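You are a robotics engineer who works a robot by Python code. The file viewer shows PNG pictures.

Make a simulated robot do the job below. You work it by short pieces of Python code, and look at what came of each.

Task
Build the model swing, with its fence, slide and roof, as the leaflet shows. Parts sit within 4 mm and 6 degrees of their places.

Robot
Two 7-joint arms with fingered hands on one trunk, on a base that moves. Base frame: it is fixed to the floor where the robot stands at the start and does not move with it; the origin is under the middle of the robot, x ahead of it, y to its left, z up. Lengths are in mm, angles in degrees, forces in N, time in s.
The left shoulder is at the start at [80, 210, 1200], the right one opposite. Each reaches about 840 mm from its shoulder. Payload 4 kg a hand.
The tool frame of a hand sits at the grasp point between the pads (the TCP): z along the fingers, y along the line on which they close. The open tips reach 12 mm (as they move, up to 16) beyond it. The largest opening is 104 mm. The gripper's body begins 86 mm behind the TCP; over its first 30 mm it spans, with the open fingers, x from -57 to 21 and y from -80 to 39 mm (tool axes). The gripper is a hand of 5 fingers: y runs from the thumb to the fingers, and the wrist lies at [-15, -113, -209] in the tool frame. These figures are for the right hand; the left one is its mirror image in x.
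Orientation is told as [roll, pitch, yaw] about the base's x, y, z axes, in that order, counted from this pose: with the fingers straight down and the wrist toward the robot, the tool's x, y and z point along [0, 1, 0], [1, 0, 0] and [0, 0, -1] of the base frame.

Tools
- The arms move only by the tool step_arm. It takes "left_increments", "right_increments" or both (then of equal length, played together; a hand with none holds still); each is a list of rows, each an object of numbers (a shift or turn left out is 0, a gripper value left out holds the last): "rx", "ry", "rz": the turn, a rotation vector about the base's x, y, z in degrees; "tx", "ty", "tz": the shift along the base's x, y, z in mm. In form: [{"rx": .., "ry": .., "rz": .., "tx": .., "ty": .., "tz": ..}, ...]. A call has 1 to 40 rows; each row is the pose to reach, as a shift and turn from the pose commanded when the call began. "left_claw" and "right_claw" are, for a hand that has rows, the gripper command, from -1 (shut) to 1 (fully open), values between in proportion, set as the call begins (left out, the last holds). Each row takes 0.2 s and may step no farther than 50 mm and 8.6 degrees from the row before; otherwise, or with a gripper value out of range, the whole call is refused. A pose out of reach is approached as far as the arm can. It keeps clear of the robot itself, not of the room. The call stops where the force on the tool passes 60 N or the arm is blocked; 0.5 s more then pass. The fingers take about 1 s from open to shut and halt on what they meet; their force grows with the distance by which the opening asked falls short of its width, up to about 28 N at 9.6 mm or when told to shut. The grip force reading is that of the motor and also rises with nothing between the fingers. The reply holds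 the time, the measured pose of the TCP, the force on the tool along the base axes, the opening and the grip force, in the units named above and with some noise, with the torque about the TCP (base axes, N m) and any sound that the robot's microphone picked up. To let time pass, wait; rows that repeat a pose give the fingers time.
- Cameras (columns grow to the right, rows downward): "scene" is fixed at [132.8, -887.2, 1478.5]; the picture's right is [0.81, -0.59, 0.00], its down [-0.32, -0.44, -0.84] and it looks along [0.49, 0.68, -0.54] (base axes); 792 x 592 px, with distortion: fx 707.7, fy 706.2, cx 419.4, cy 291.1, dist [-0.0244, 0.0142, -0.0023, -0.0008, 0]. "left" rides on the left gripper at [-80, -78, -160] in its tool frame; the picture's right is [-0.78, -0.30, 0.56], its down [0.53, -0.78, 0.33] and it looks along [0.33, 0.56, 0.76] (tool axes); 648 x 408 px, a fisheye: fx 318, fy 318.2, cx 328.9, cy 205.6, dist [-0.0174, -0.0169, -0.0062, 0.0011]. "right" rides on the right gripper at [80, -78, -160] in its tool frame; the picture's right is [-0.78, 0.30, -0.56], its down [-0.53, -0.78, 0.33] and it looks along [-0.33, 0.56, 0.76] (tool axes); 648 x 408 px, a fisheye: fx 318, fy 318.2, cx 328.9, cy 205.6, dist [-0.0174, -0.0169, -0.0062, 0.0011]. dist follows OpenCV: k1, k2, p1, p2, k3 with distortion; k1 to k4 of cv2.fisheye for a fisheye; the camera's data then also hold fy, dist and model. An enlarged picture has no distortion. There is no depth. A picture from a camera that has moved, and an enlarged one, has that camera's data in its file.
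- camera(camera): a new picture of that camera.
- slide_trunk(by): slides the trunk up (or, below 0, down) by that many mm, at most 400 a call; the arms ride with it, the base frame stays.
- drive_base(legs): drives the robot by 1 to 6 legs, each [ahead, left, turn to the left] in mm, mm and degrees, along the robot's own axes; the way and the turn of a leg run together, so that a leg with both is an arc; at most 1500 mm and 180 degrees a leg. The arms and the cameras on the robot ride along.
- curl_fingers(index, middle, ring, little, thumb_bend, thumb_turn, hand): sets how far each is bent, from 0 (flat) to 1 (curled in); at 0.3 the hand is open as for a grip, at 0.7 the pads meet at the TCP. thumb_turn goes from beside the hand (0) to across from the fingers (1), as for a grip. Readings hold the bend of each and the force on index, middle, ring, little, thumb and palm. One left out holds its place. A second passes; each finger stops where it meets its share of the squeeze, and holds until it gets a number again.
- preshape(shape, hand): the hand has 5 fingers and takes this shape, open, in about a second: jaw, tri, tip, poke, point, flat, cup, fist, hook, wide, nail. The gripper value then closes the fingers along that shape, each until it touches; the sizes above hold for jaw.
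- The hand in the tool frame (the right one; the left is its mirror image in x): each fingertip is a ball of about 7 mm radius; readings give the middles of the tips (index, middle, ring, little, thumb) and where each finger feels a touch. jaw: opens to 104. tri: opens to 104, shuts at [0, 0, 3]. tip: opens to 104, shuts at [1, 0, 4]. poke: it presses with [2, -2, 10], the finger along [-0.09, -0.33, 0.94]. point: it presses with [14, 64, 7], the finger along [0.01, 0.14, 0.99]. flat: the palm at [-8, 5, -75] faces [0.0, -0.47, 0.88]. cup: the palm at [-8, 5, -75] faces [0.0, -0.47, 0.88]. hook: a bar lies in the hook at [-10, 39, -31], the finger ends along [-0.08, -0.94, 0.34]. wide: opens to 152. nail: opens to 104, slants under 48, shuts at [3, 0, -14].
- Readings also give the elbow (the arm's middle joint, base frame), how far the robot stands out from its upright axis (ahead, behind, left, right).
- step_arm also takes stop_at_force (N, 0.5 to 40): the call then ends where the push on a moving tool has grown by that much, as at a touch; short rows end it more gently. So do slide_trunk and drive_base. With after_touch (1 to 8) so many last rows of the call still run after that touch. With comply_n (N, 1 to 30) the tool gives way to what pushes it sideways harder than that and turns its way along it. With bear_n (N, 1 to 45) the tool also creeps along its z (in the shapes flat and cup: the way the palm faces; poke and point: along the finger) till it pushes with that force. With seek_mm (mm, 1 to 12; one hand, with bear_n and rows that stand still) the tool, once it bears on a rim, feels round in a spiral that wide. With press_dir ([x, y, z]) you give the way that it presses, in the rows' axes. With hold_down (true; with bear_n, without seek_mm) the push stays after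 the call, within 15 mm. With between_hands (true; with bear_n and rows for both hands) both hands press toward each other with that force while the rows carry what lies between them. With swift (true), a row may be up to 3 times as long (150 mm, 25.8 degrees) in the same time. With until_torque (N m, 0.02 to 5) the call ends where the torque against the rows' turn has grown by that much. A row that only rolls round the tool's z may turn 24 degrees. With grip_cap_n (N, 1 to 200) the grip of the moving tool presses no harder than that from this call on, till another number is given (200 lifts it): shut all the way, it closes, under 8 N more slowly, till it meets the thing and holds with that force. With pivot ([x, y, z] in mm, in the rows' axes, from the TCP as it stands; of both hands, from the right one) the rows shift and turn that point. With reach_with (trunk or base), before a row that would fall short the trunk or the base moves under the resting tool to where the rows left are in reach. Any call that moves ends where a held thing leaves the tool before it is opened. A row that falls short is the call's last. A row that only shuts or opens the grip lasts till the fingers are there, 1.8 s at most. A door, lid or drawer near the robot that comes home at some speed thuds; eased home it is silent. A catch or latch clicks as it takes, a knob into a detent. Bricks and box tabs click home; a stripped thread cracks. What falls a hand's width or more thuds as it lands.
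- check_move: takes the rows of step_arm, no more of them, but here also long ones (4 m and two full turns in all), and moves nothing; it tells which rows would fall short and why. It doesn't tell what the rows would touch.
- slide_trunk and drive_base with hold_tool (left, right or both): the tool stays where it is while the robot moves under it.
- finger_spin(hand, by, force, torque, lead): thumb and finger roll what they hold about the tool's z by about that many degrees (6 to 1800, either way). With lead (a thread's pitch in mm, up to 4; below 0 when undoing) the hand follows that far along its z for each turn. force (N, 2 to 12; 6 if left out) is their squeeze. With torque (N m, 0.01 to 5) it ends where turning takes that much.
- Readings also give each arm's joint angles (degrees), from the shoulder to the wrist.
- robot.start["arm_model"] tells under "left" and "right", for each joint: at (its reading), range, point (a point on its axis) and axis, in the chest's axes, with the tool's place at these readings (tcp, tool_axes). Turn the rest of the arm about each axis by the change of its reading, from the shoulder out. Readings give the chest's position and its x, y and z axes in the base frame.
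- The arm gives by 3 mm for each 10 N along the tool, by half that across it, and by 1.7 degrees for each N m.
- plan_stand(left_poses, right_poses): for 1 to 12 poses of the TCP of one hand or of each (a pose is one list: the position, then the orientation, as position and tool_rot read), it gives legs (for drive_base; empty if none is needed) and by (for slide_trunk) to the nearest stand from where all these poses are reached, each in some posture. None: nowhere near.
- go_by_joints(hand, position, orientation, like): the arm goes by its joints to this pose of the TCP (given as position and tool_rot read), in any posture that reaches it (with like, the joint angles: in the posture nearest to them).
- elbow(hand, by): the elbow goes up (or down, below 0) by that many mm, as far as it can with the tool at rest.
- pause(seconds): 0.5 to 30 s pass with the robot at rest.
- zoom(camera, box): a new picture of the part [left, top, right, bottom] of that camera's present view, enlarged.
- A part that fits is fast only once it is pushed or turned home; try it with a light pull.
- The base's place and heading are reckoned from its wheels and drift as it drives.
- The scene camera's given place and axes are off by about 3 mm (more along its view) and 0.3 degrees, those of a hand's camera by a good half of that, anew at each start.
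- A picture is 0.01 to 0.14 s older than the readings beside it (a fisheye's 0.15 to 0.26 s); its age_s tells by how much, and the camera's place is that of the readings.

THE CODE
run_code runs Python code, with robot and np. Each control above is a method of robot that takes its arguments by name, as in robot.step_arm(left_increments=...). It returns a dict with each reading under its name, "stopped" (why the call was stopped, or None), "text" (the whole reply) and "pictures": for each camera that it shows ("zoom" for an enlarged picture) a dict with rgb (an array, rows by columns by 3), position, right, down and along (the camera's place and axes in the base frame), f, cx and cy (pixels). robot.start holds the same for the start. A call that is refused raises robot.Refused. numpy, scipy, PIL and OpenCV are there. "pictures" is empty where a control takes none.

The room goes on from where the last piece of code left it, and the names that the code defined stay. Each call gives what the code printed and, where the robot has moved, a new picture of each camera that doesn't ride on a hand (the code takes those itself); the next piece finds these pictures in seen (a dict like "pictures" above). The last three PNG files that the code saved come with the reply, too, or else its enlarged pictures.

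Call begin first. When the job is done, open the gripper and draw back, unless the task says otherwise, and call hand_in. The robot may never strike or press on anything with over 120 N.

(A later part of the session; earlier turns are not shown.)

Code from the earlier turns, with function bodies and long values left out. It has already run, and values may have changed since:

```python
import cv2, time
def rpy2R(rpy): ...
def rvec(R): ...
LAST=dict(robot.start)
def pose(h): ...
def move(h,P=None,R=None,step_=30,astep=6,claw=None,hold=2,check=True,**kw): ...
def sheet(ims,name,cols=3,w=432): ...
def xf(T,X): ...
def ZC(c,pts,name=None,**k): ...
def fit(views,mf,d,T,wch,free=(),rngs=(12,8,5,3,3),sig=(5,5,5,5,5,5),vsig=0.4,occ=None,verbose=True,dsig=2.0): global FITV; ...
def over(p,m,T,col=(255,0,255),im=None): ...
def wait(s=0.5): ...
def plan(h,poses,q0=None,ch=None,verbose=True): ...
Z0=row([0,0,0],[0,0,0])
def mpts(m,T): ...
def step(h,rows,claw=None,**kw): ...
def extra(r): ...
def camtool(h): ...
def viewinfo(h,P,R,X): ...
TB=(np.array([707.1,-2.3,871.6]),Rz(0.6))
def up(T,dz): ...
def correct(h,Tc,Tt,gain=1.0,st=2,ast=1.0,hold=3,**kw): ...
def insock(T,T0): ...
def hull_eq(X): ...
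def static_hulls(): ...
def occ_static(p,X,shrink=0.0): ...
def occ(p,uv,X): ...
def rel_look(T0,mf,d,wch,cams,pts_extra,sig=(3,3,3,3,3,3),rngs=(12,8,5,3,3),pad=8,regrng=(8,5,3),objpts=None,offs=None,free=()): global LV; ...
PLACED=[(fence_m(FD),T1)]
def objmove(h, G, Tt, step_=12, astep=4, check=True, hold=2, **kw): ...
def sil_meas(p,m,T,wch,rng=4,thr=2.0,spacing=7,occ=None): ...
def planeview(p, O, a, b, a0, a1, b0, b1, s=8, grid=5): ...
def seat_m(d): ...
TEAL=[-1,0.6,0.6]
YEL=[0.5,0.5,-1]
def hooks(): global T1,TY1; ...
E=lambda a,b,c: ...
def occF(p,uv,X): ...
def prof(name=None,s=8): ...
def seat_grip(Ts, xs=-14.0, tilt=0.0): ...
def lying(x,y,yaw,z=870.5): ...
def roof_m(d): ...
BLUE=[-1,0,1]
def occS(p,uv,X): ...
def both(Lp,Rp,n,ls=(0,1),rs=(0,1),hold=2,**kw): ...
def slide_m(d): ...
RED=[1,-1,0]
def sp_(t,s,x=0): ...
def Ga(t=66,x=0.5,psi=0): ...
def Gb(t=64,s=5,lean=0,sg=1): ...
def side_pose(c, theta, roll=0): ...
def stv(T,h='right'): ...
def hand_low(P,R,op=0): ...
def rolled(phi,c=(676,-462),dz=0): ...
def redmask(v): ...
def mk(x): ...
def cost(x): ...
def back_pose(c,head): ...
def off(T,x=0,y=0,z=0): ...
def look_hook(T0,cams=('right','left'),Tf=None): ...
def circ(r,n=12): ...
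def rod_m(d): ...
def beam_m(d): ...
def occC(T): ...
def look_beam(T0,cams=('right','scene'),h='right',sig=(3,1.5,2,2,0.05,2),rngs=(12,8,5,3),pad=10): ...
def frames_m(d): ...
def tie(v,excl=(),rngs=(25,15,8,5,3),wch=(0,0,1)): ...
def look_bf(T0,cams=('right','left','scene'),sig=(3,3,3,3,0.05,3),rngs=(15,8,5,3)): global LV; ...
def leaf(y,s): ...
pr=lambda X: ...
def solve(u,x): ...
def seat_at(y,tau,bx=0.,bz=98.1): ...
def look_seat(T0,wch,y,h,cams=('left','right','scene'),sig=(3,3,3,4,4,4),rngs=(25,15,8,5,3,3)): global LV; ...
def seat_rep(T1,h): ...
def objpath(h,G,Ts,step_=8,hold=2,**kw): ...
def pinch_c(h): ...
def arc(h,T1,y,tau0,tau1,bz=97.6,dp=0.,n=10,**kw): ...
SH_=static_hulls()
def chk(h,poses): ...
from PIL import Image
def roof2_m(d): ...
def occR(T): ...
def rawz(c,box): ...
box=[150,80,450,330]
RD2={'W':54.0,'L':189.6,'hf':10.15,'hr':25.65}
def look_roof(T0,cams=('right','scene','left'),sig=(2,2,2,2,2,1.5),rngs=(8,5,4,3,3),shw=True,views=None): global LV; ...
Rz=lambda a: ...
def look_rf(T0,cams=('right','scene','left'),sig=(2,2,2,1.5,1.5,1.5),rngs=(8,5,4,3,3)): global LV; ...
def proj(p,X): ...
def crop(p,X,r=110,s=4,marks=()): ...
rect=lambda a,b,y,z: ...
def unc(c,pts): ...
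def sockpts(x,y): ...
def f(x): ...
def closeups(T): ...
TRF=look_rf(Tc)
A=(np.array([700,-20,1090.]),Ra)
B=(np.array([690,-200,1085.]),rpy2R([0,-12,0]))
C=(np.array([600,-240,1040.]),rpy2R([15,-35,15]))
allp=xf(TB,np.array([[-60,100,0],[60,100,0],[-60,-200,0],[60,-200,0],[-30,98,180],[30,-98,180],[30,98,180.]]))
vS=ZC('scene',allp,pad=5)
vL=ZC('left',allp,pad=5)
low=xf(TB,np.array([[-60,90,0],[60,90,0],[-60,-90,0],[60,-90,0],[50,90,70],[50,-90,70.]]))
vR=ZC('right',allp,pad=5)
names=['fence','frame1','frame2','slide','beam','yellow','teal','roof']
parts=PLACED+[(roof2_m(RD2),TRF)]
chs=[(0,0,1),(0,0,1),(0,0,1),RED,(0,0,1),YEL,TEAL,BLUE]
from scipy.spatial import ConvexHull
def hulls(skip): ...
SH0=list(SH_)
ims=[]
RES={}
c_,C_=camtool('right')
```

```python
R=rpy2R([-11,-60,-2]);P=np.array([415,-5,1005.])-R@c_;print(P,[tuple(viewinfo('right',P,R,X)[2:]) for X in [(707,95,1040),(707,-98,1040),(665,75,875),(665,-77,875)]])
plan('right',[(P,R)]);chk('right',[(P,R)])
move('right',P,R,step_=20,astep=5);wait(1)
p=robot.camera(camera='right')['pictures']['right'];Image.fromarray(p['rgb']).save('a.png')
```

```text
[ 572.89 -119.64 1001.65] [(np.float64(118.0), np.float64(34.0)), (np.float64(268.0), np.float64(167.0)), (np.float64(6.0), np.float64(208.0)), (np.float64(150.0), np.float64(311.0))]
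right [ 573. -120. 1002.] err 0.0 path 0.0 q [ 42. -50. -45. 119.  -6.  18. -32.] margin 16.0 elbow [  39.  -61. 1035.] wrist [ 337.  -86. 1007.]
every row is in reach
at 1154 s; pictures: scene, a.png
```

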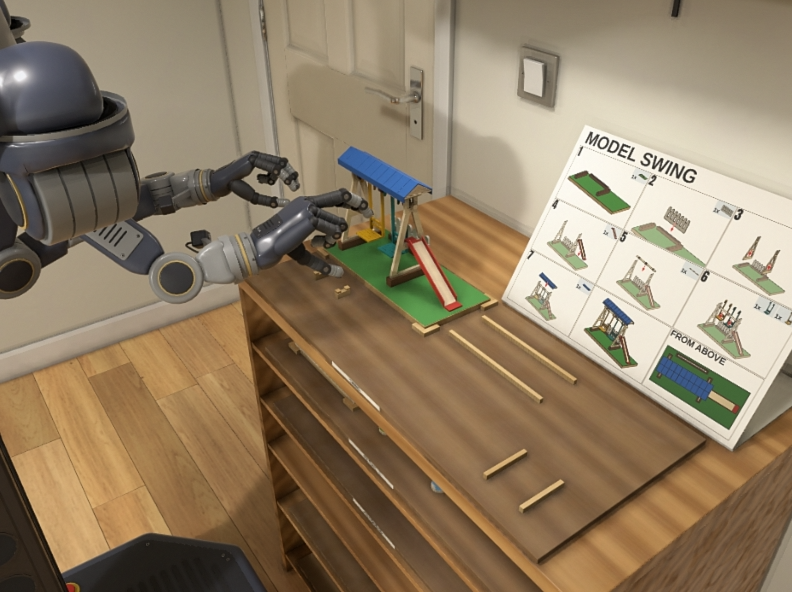

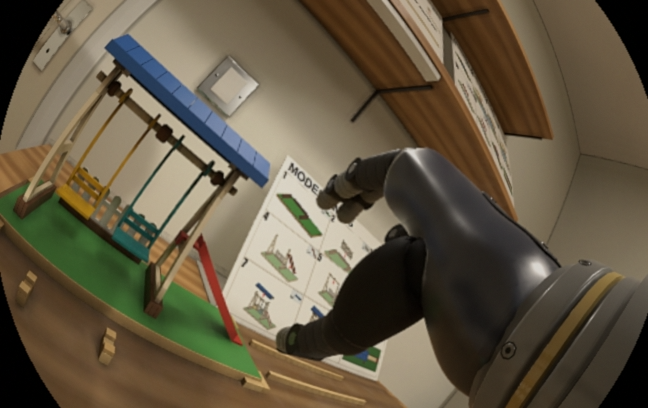

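```python
def zz(box):
    z=robot.zoom(camera='right',box=box)['pictures']['zoom'];z=dict(z)
    for k in('position','right','down','along'): z[k]=np.array(z[k],float)
    return z
Z=[zz([60,20,200,160]),zz([160,90,300,230]),zz([0,130,140,270]),zz([100,200,240,340])]
def rectify(vs,x,yr,zr,s=8):
    ys=np.arange(yr[0],yr[1],-1/s);zs=np.arange(zr[0],zr[1],-1/s);Y,Zz=np.meshgrid(ys,zs)
    X=xf(TB,np.stack([np.full(Y.size,x),Y.ravel(),Zz.ravel()],1));out=np.zeros(Y.shape+(3,),np.uint8);best=np.full(Y.shape,1e9)
    for v in vs:
        u=proj(v,X).astype(np.float32).reshape(Y.shape+(2,));h,w=v['rgb'].shape[:2]
        im=cv2.remap(v['rgb'],u[...,0],u[...,1],cv2.INTER_CUBIC);d=np.maximum(np.abs(u[...,0]/w-.5),np.abs(u[...,1]/h-.5))
        k=(d<0.5)&(d<best);out[k]=im[k];best[k]=d[k]
    out=np.clip((out/255.)**0.7*255,0,255).astype(np.uint8)
    return out,lambda y:int(round((yr[0]-y)*s))
def lines(im,f,ys):
    for y in ys: im[::3,f(y)]=(255,0,255)
    return im
a,f=rectify(Z,-27,(110,-110),(182,142));a=lines(a,f,[94.8,-94.8,0])
b,f=rectify(Z,0,(110,-110),(156,112));b=lines(b,f,[75,-75,0,33.75,-33.75])
c,f=rectify(Z,-44,(110,-110),(30,-8));c=lines(c,f,[75,-75,0])
d,f=rectify(Z,50,(110,-110),(55,-5));d=lines(d,f,[0,55,-55])
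Image.fromarray(np.vstack([a,b,c,d])).save('a.png')
```

```text
at 1154 s; pictures: a.png
```

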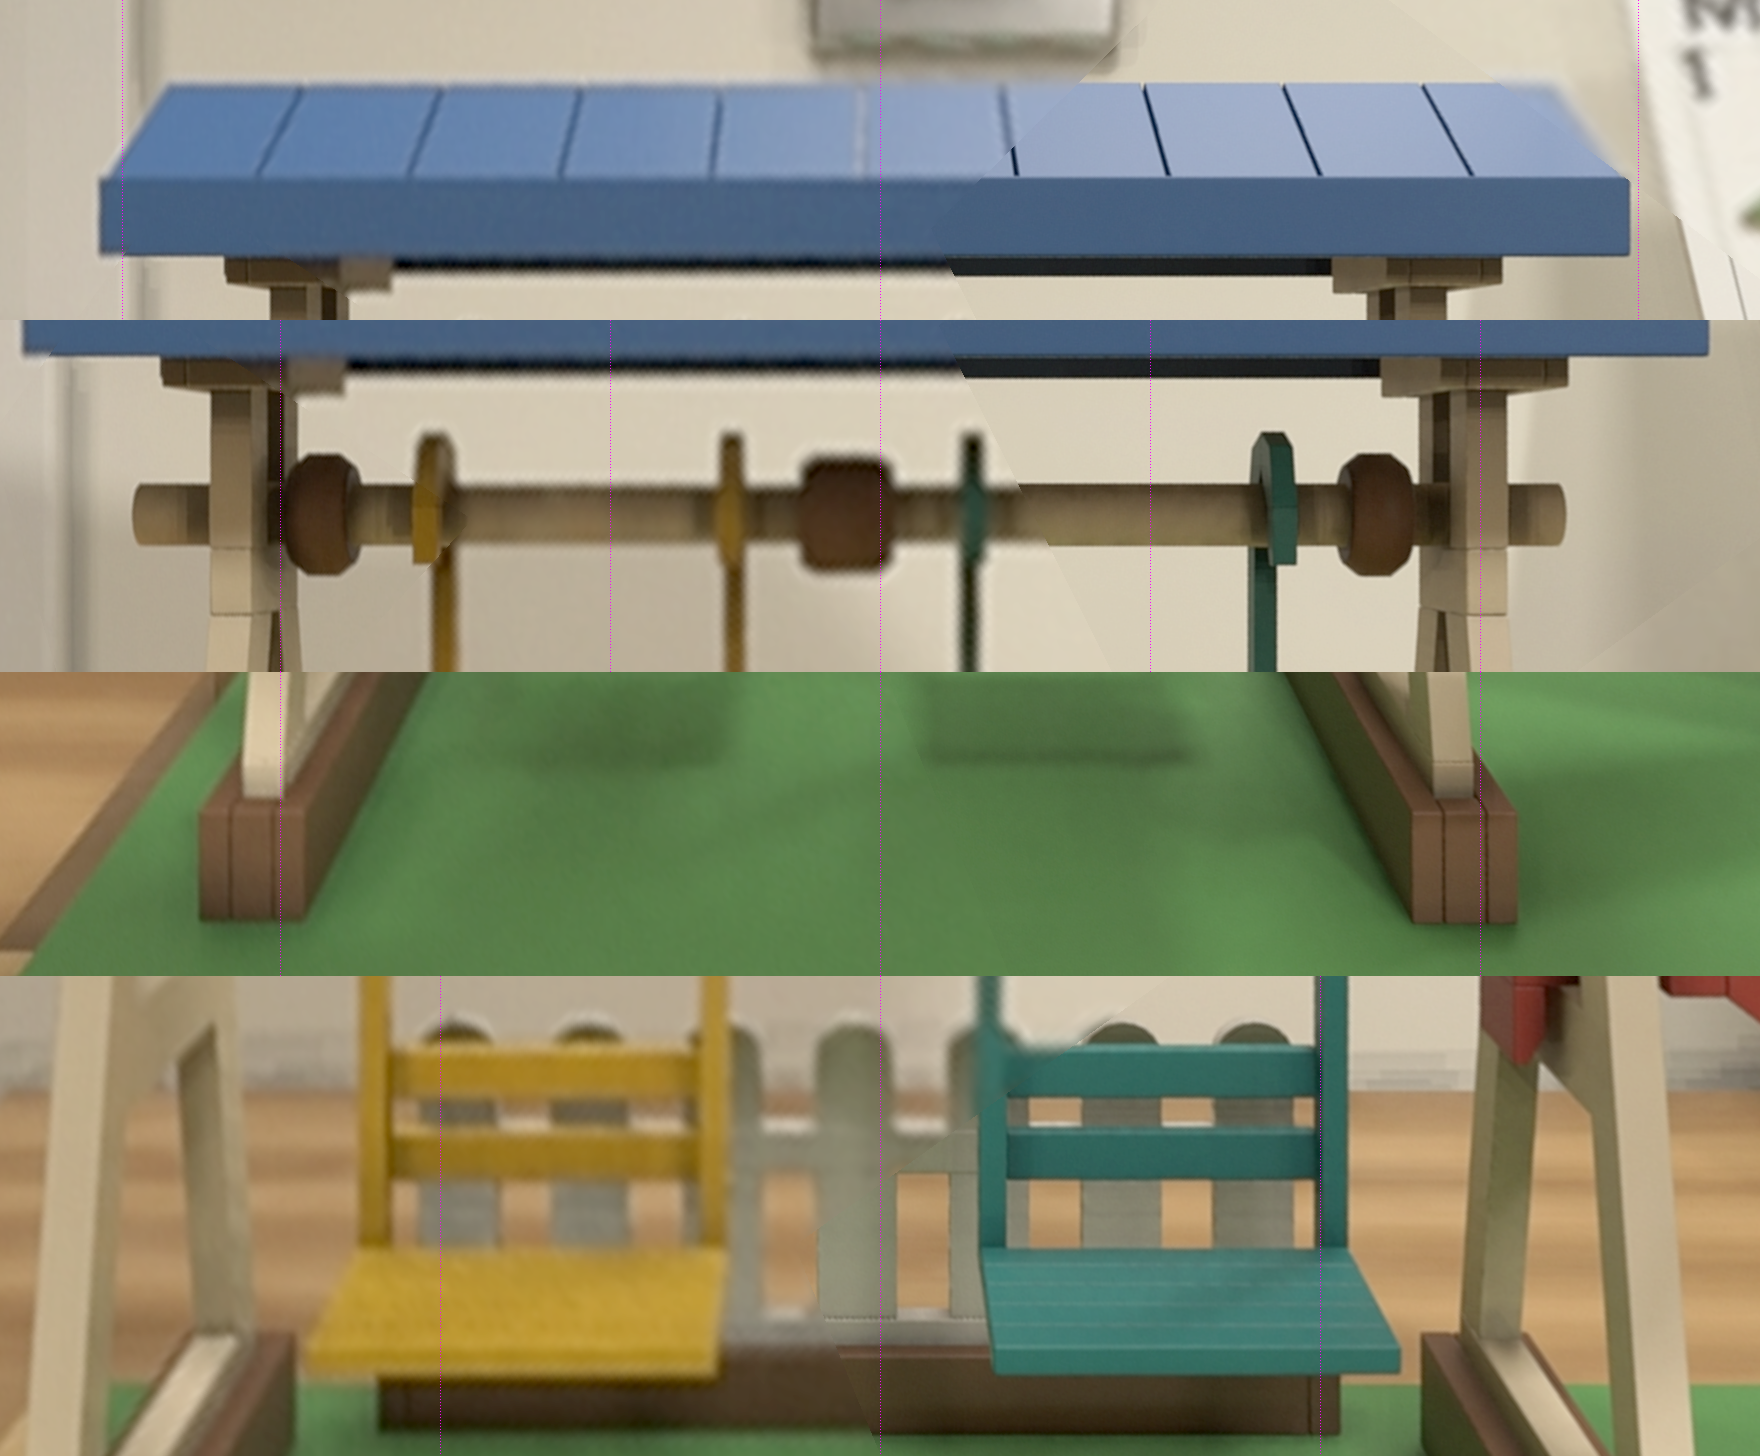

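```python
PRr=(np.array([540,-300,1020.]),rpy2R([-10,-50,-10]));PLl=(np.array([560,290,1000.]),rpy2R([-10,-55,-5]))
plan('right',[PRr]);plan('left',[PLl]);chk('right',[PRr]);chk('left',[PLl])
move('left',*PLl,step_=20);step('left',[Z0]*6,claw=1)
move('right',*PRr,step_=20);step('right',[Z0]*5,claw=1)
wait(4)
for h in('left','right'): print(h,pose(h)[0],LAST[h+'_gripper_width'],LAST[h+'_mean force'])
box=[310,130,520,340]
z1=robot.zoom(camera='scene',box=box)['pictures']['zoom']['rgb'];wait(2.3);z2=robot.zoom(camera='scene',box=box)['pictures']['zoom']['rgb']
z0=robot.zoom(camera='scene',box=[555,280,665,380])['pictures']['zoom']['rgb']
sheet([z2,np.clip(128+2*(z2.astype(int)-z1),0,255).astype(np.uint8),z0],'sheet.png',3,660)
```

```text
right [ 540. -300. 1020.] err 0.0 path 1.8 q [-87.  56. 147. 138.  62. -54. -97.] margin 0.0 elbow [ 229.   50. 1061.] wrist [ 314. -238. 1067.]
left [ 560.  290. 1000.] err 0.0 path 0.0 q [-27. -38.  52. 120. 118. -29. -82.] margin 27.0 elbow [ 44. 288. 989.] wrist [ 334.  361. 1024.]
right hand would fall short: row 1 (row 1: the arm would meet the robot's body; short by 90.0 mm and 6.0 degrees; another posture of the arm reaches the last pose; with reach_with the robot looks for a place from which the rows are in reach)
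every row is in reach
  pose error [ 1.7 -3.2  0.6] [-0.18 -0.08 -0.15]
right hand would fall short: row 7, 8, 9, 10, 11, 12, 13, 14, 15, 16 (row 7: the arm would meet the robot's body; short by 4.0 mm and 0.0 degrees; another posture of the arm reaches the last pose; with reach_with the robot looks for a place from which the rows are in reach)
right fingertips at the last pose, as now bent (base frame): [[576.0, -298.0, 1052.0], [569.0, -314.0, 1054.0], [488.0, -306.0, 1052.0], [479.0, -314.0, 1057.0], [511.0, -295.0, 980.0]]
Traceback (most recent call last):
  File "code212", line 4, in <module>
    move('right',*PRr,step_=20);step('right',[Z0]*5,claw=1)
    ~~~~^^^^^^^^^^^^^^^^^^^^^^^
  File "code12", line 38, in move
    print(t); raise Exception('unreachable')
              ^^^^^^^^^^^^^^^^^^^^^^^^^^^^^^
Exception: unreachable
at 1164 s; pictures: scene
```

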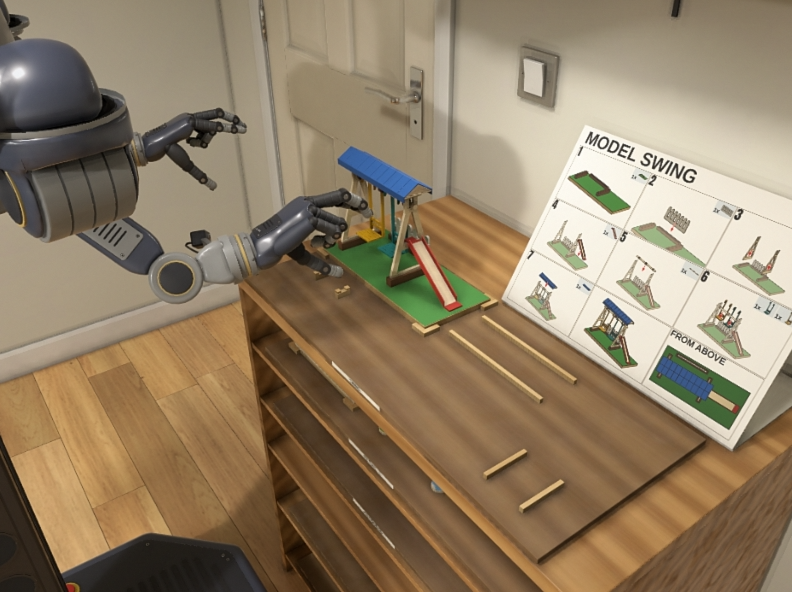

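```python
print(LAST['right_joint angles'],LAST['right_elbow'])
for P,r in [((600,-240,1040),[15,-35,15]),((590,-330,970),[0,-35,0]),((590,-330,970),[-5,-45,-10]),((570,-340,980),[0,-25,0]),((600,-360,1000),[-11,-55,-20]),((560,-330,960),[0,-20,0])]:
    print(P,r);chk('right',[(np.array(P,float),rpy2R(r))])
```

```text
[-99.0, 81.9, 146.6, 119.5, 96.2, -55.8, -157.5] [166.7, 84.1, 1187.9]
(600, -240, 1040) [15, -35, 15]
every row is in reach
(590, -330, 970) [0, -35, 0]
every row is in reach
(590, -330, 970) [-5, -45, -10]
every row is in reach
(570, -340, 980) [0, -25, 0]
every row is in reach
(600, -360, 1000) [-11, -55, -20]
every row is in reach
(560, -330, 960) [0, -20, 0]
every row is in reach
at 1168 s; pictures: scene
```

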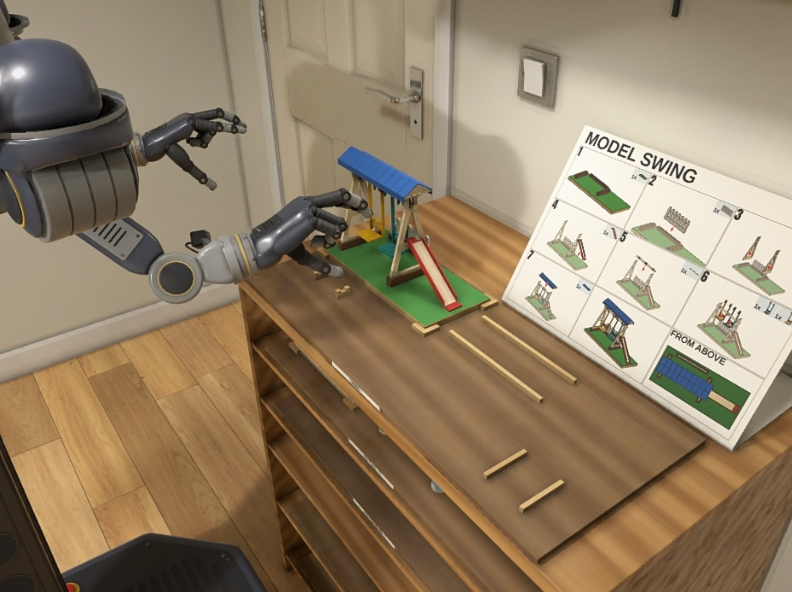

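```python
move('right',*C,step_=15,astep=4);print(LAST['right_joint angles'],LAST['right_elbow'])
move('right',np.array([565,-370,980.]),rpy2R([0,-25,0]),step_=20,astep=4);step('right',[Z0]*5,claw=1)
wait(4)
for h in('left','right'): print(h,pose(h)[0],LAST[h+'_gripper_width'],LAST[h+'_mean force'],LAST[h+'_elbow'])
box=[310,130,520,340]
z1=robot.zoom(camera='scene',box=box)['pictures']['zoom']['rgb'];wait(2.3);z2=robot.zoom(camera='scene',box=box)['pictures']['zoom']['rgb']
z0=robot.zoom(camera='scene',box=[555,280,665,380])['pictures']['zoom']['rgb']
sheet([z2,np.clip(128+2*(z2.astype(int)-z1),0,255).astype(np.uint8),z0],'sheet.png',3,660)
```

```text
[-27.2, 32.5, 79.6, 122.1, 42.8, -107.7, -48.1] [356.3, -120.9, 963.5]
left [ 561.   286.6 1000.7] 96.7 [-0.09, 0.01, 0.06] [46.7, 284.5, 991.4]
right [ 564.9 -368.5  979.8] 97.4 [-0.15, -0.11, 0.09] [304.4, -162.0, 932.2]
at 1194 s; pictures: scene, sheet.png
```

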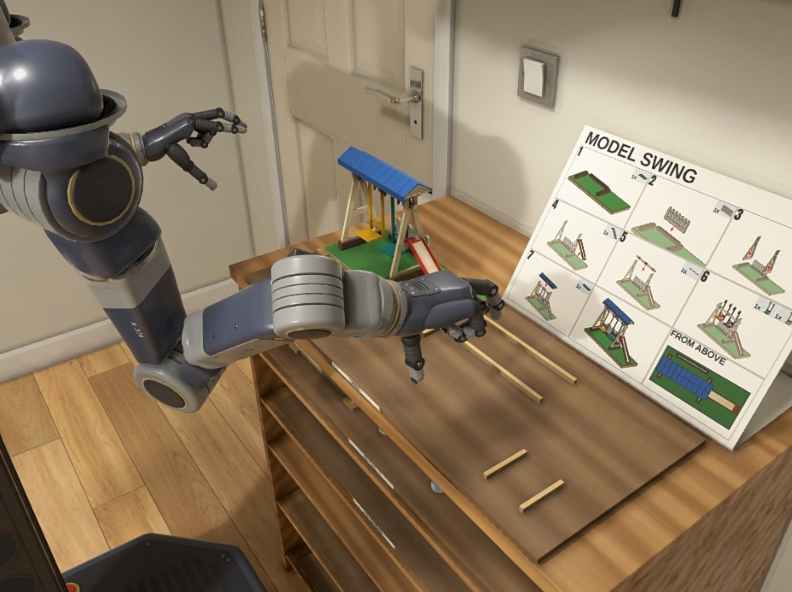

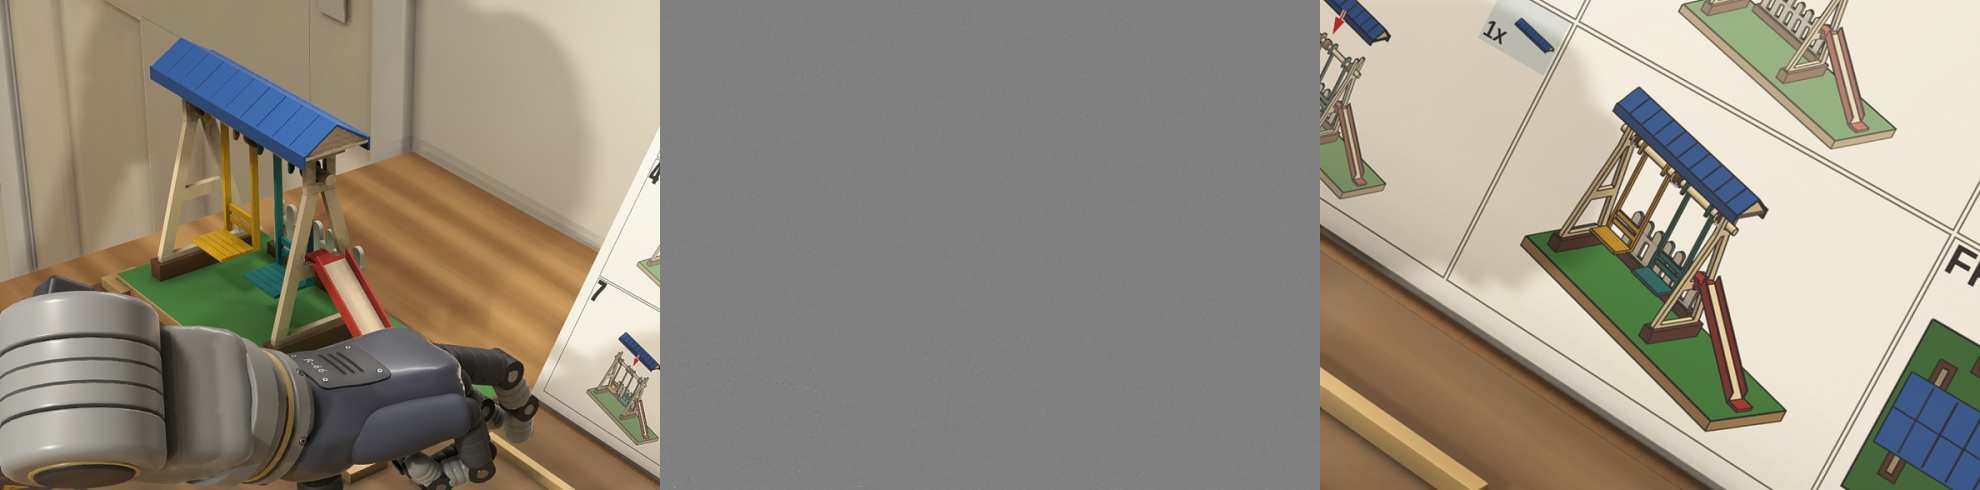

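```python
p=robot.camera(camera='right')['pictures']['right']
m_,T_=PLACED[3];v=ZC('right',mpts(m_,T_),pad=6)
sheet([p['rgb'],over(v,m_,T_)],'sheet.png',2,800)
```

```text
at 1197 s; pictures: sheet.png
```

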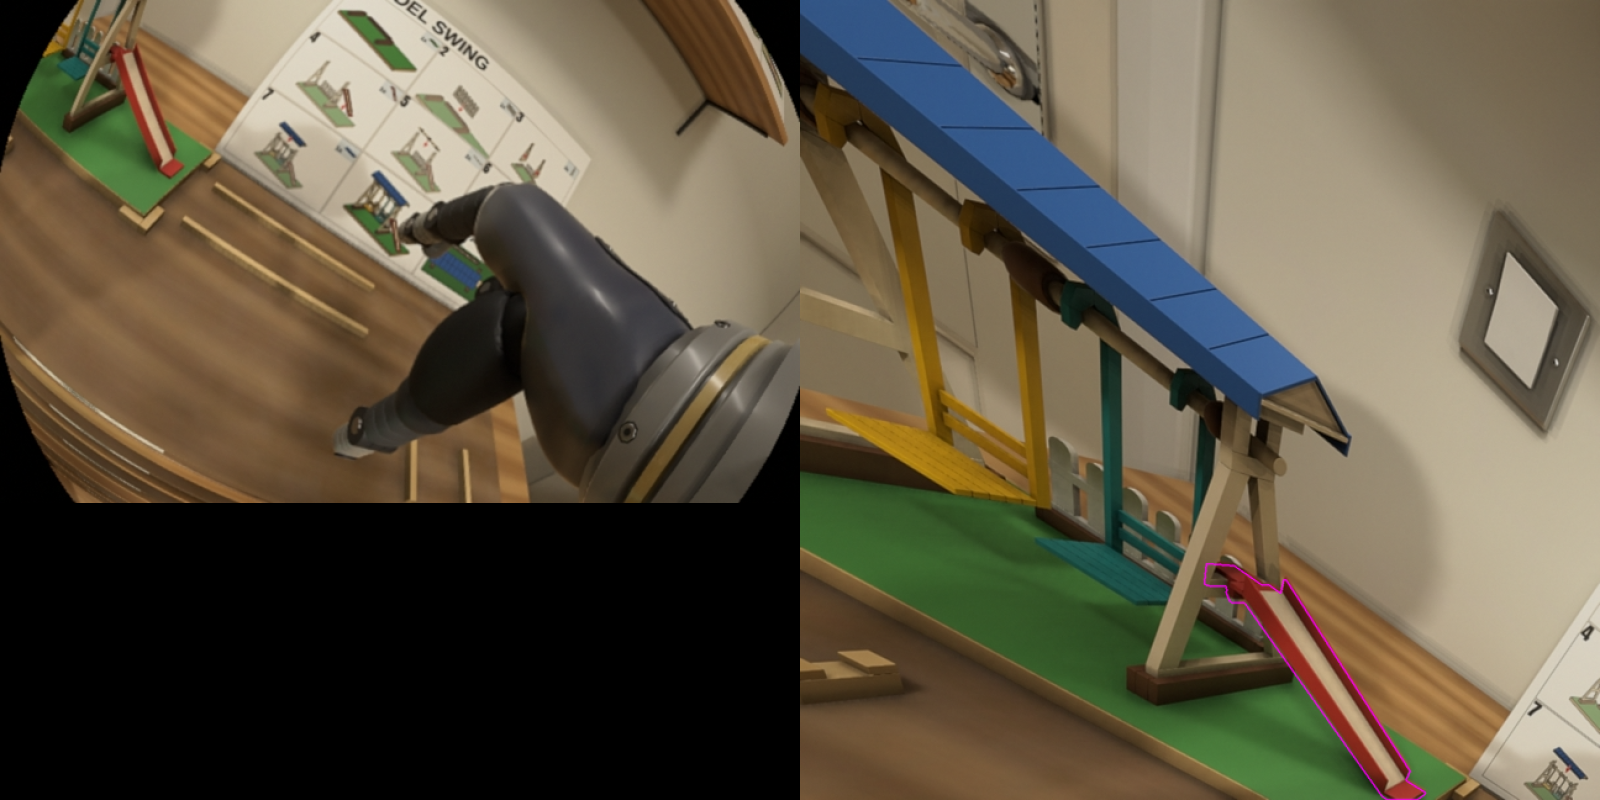

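Request:
hand_in()

```text
Handed in.
```

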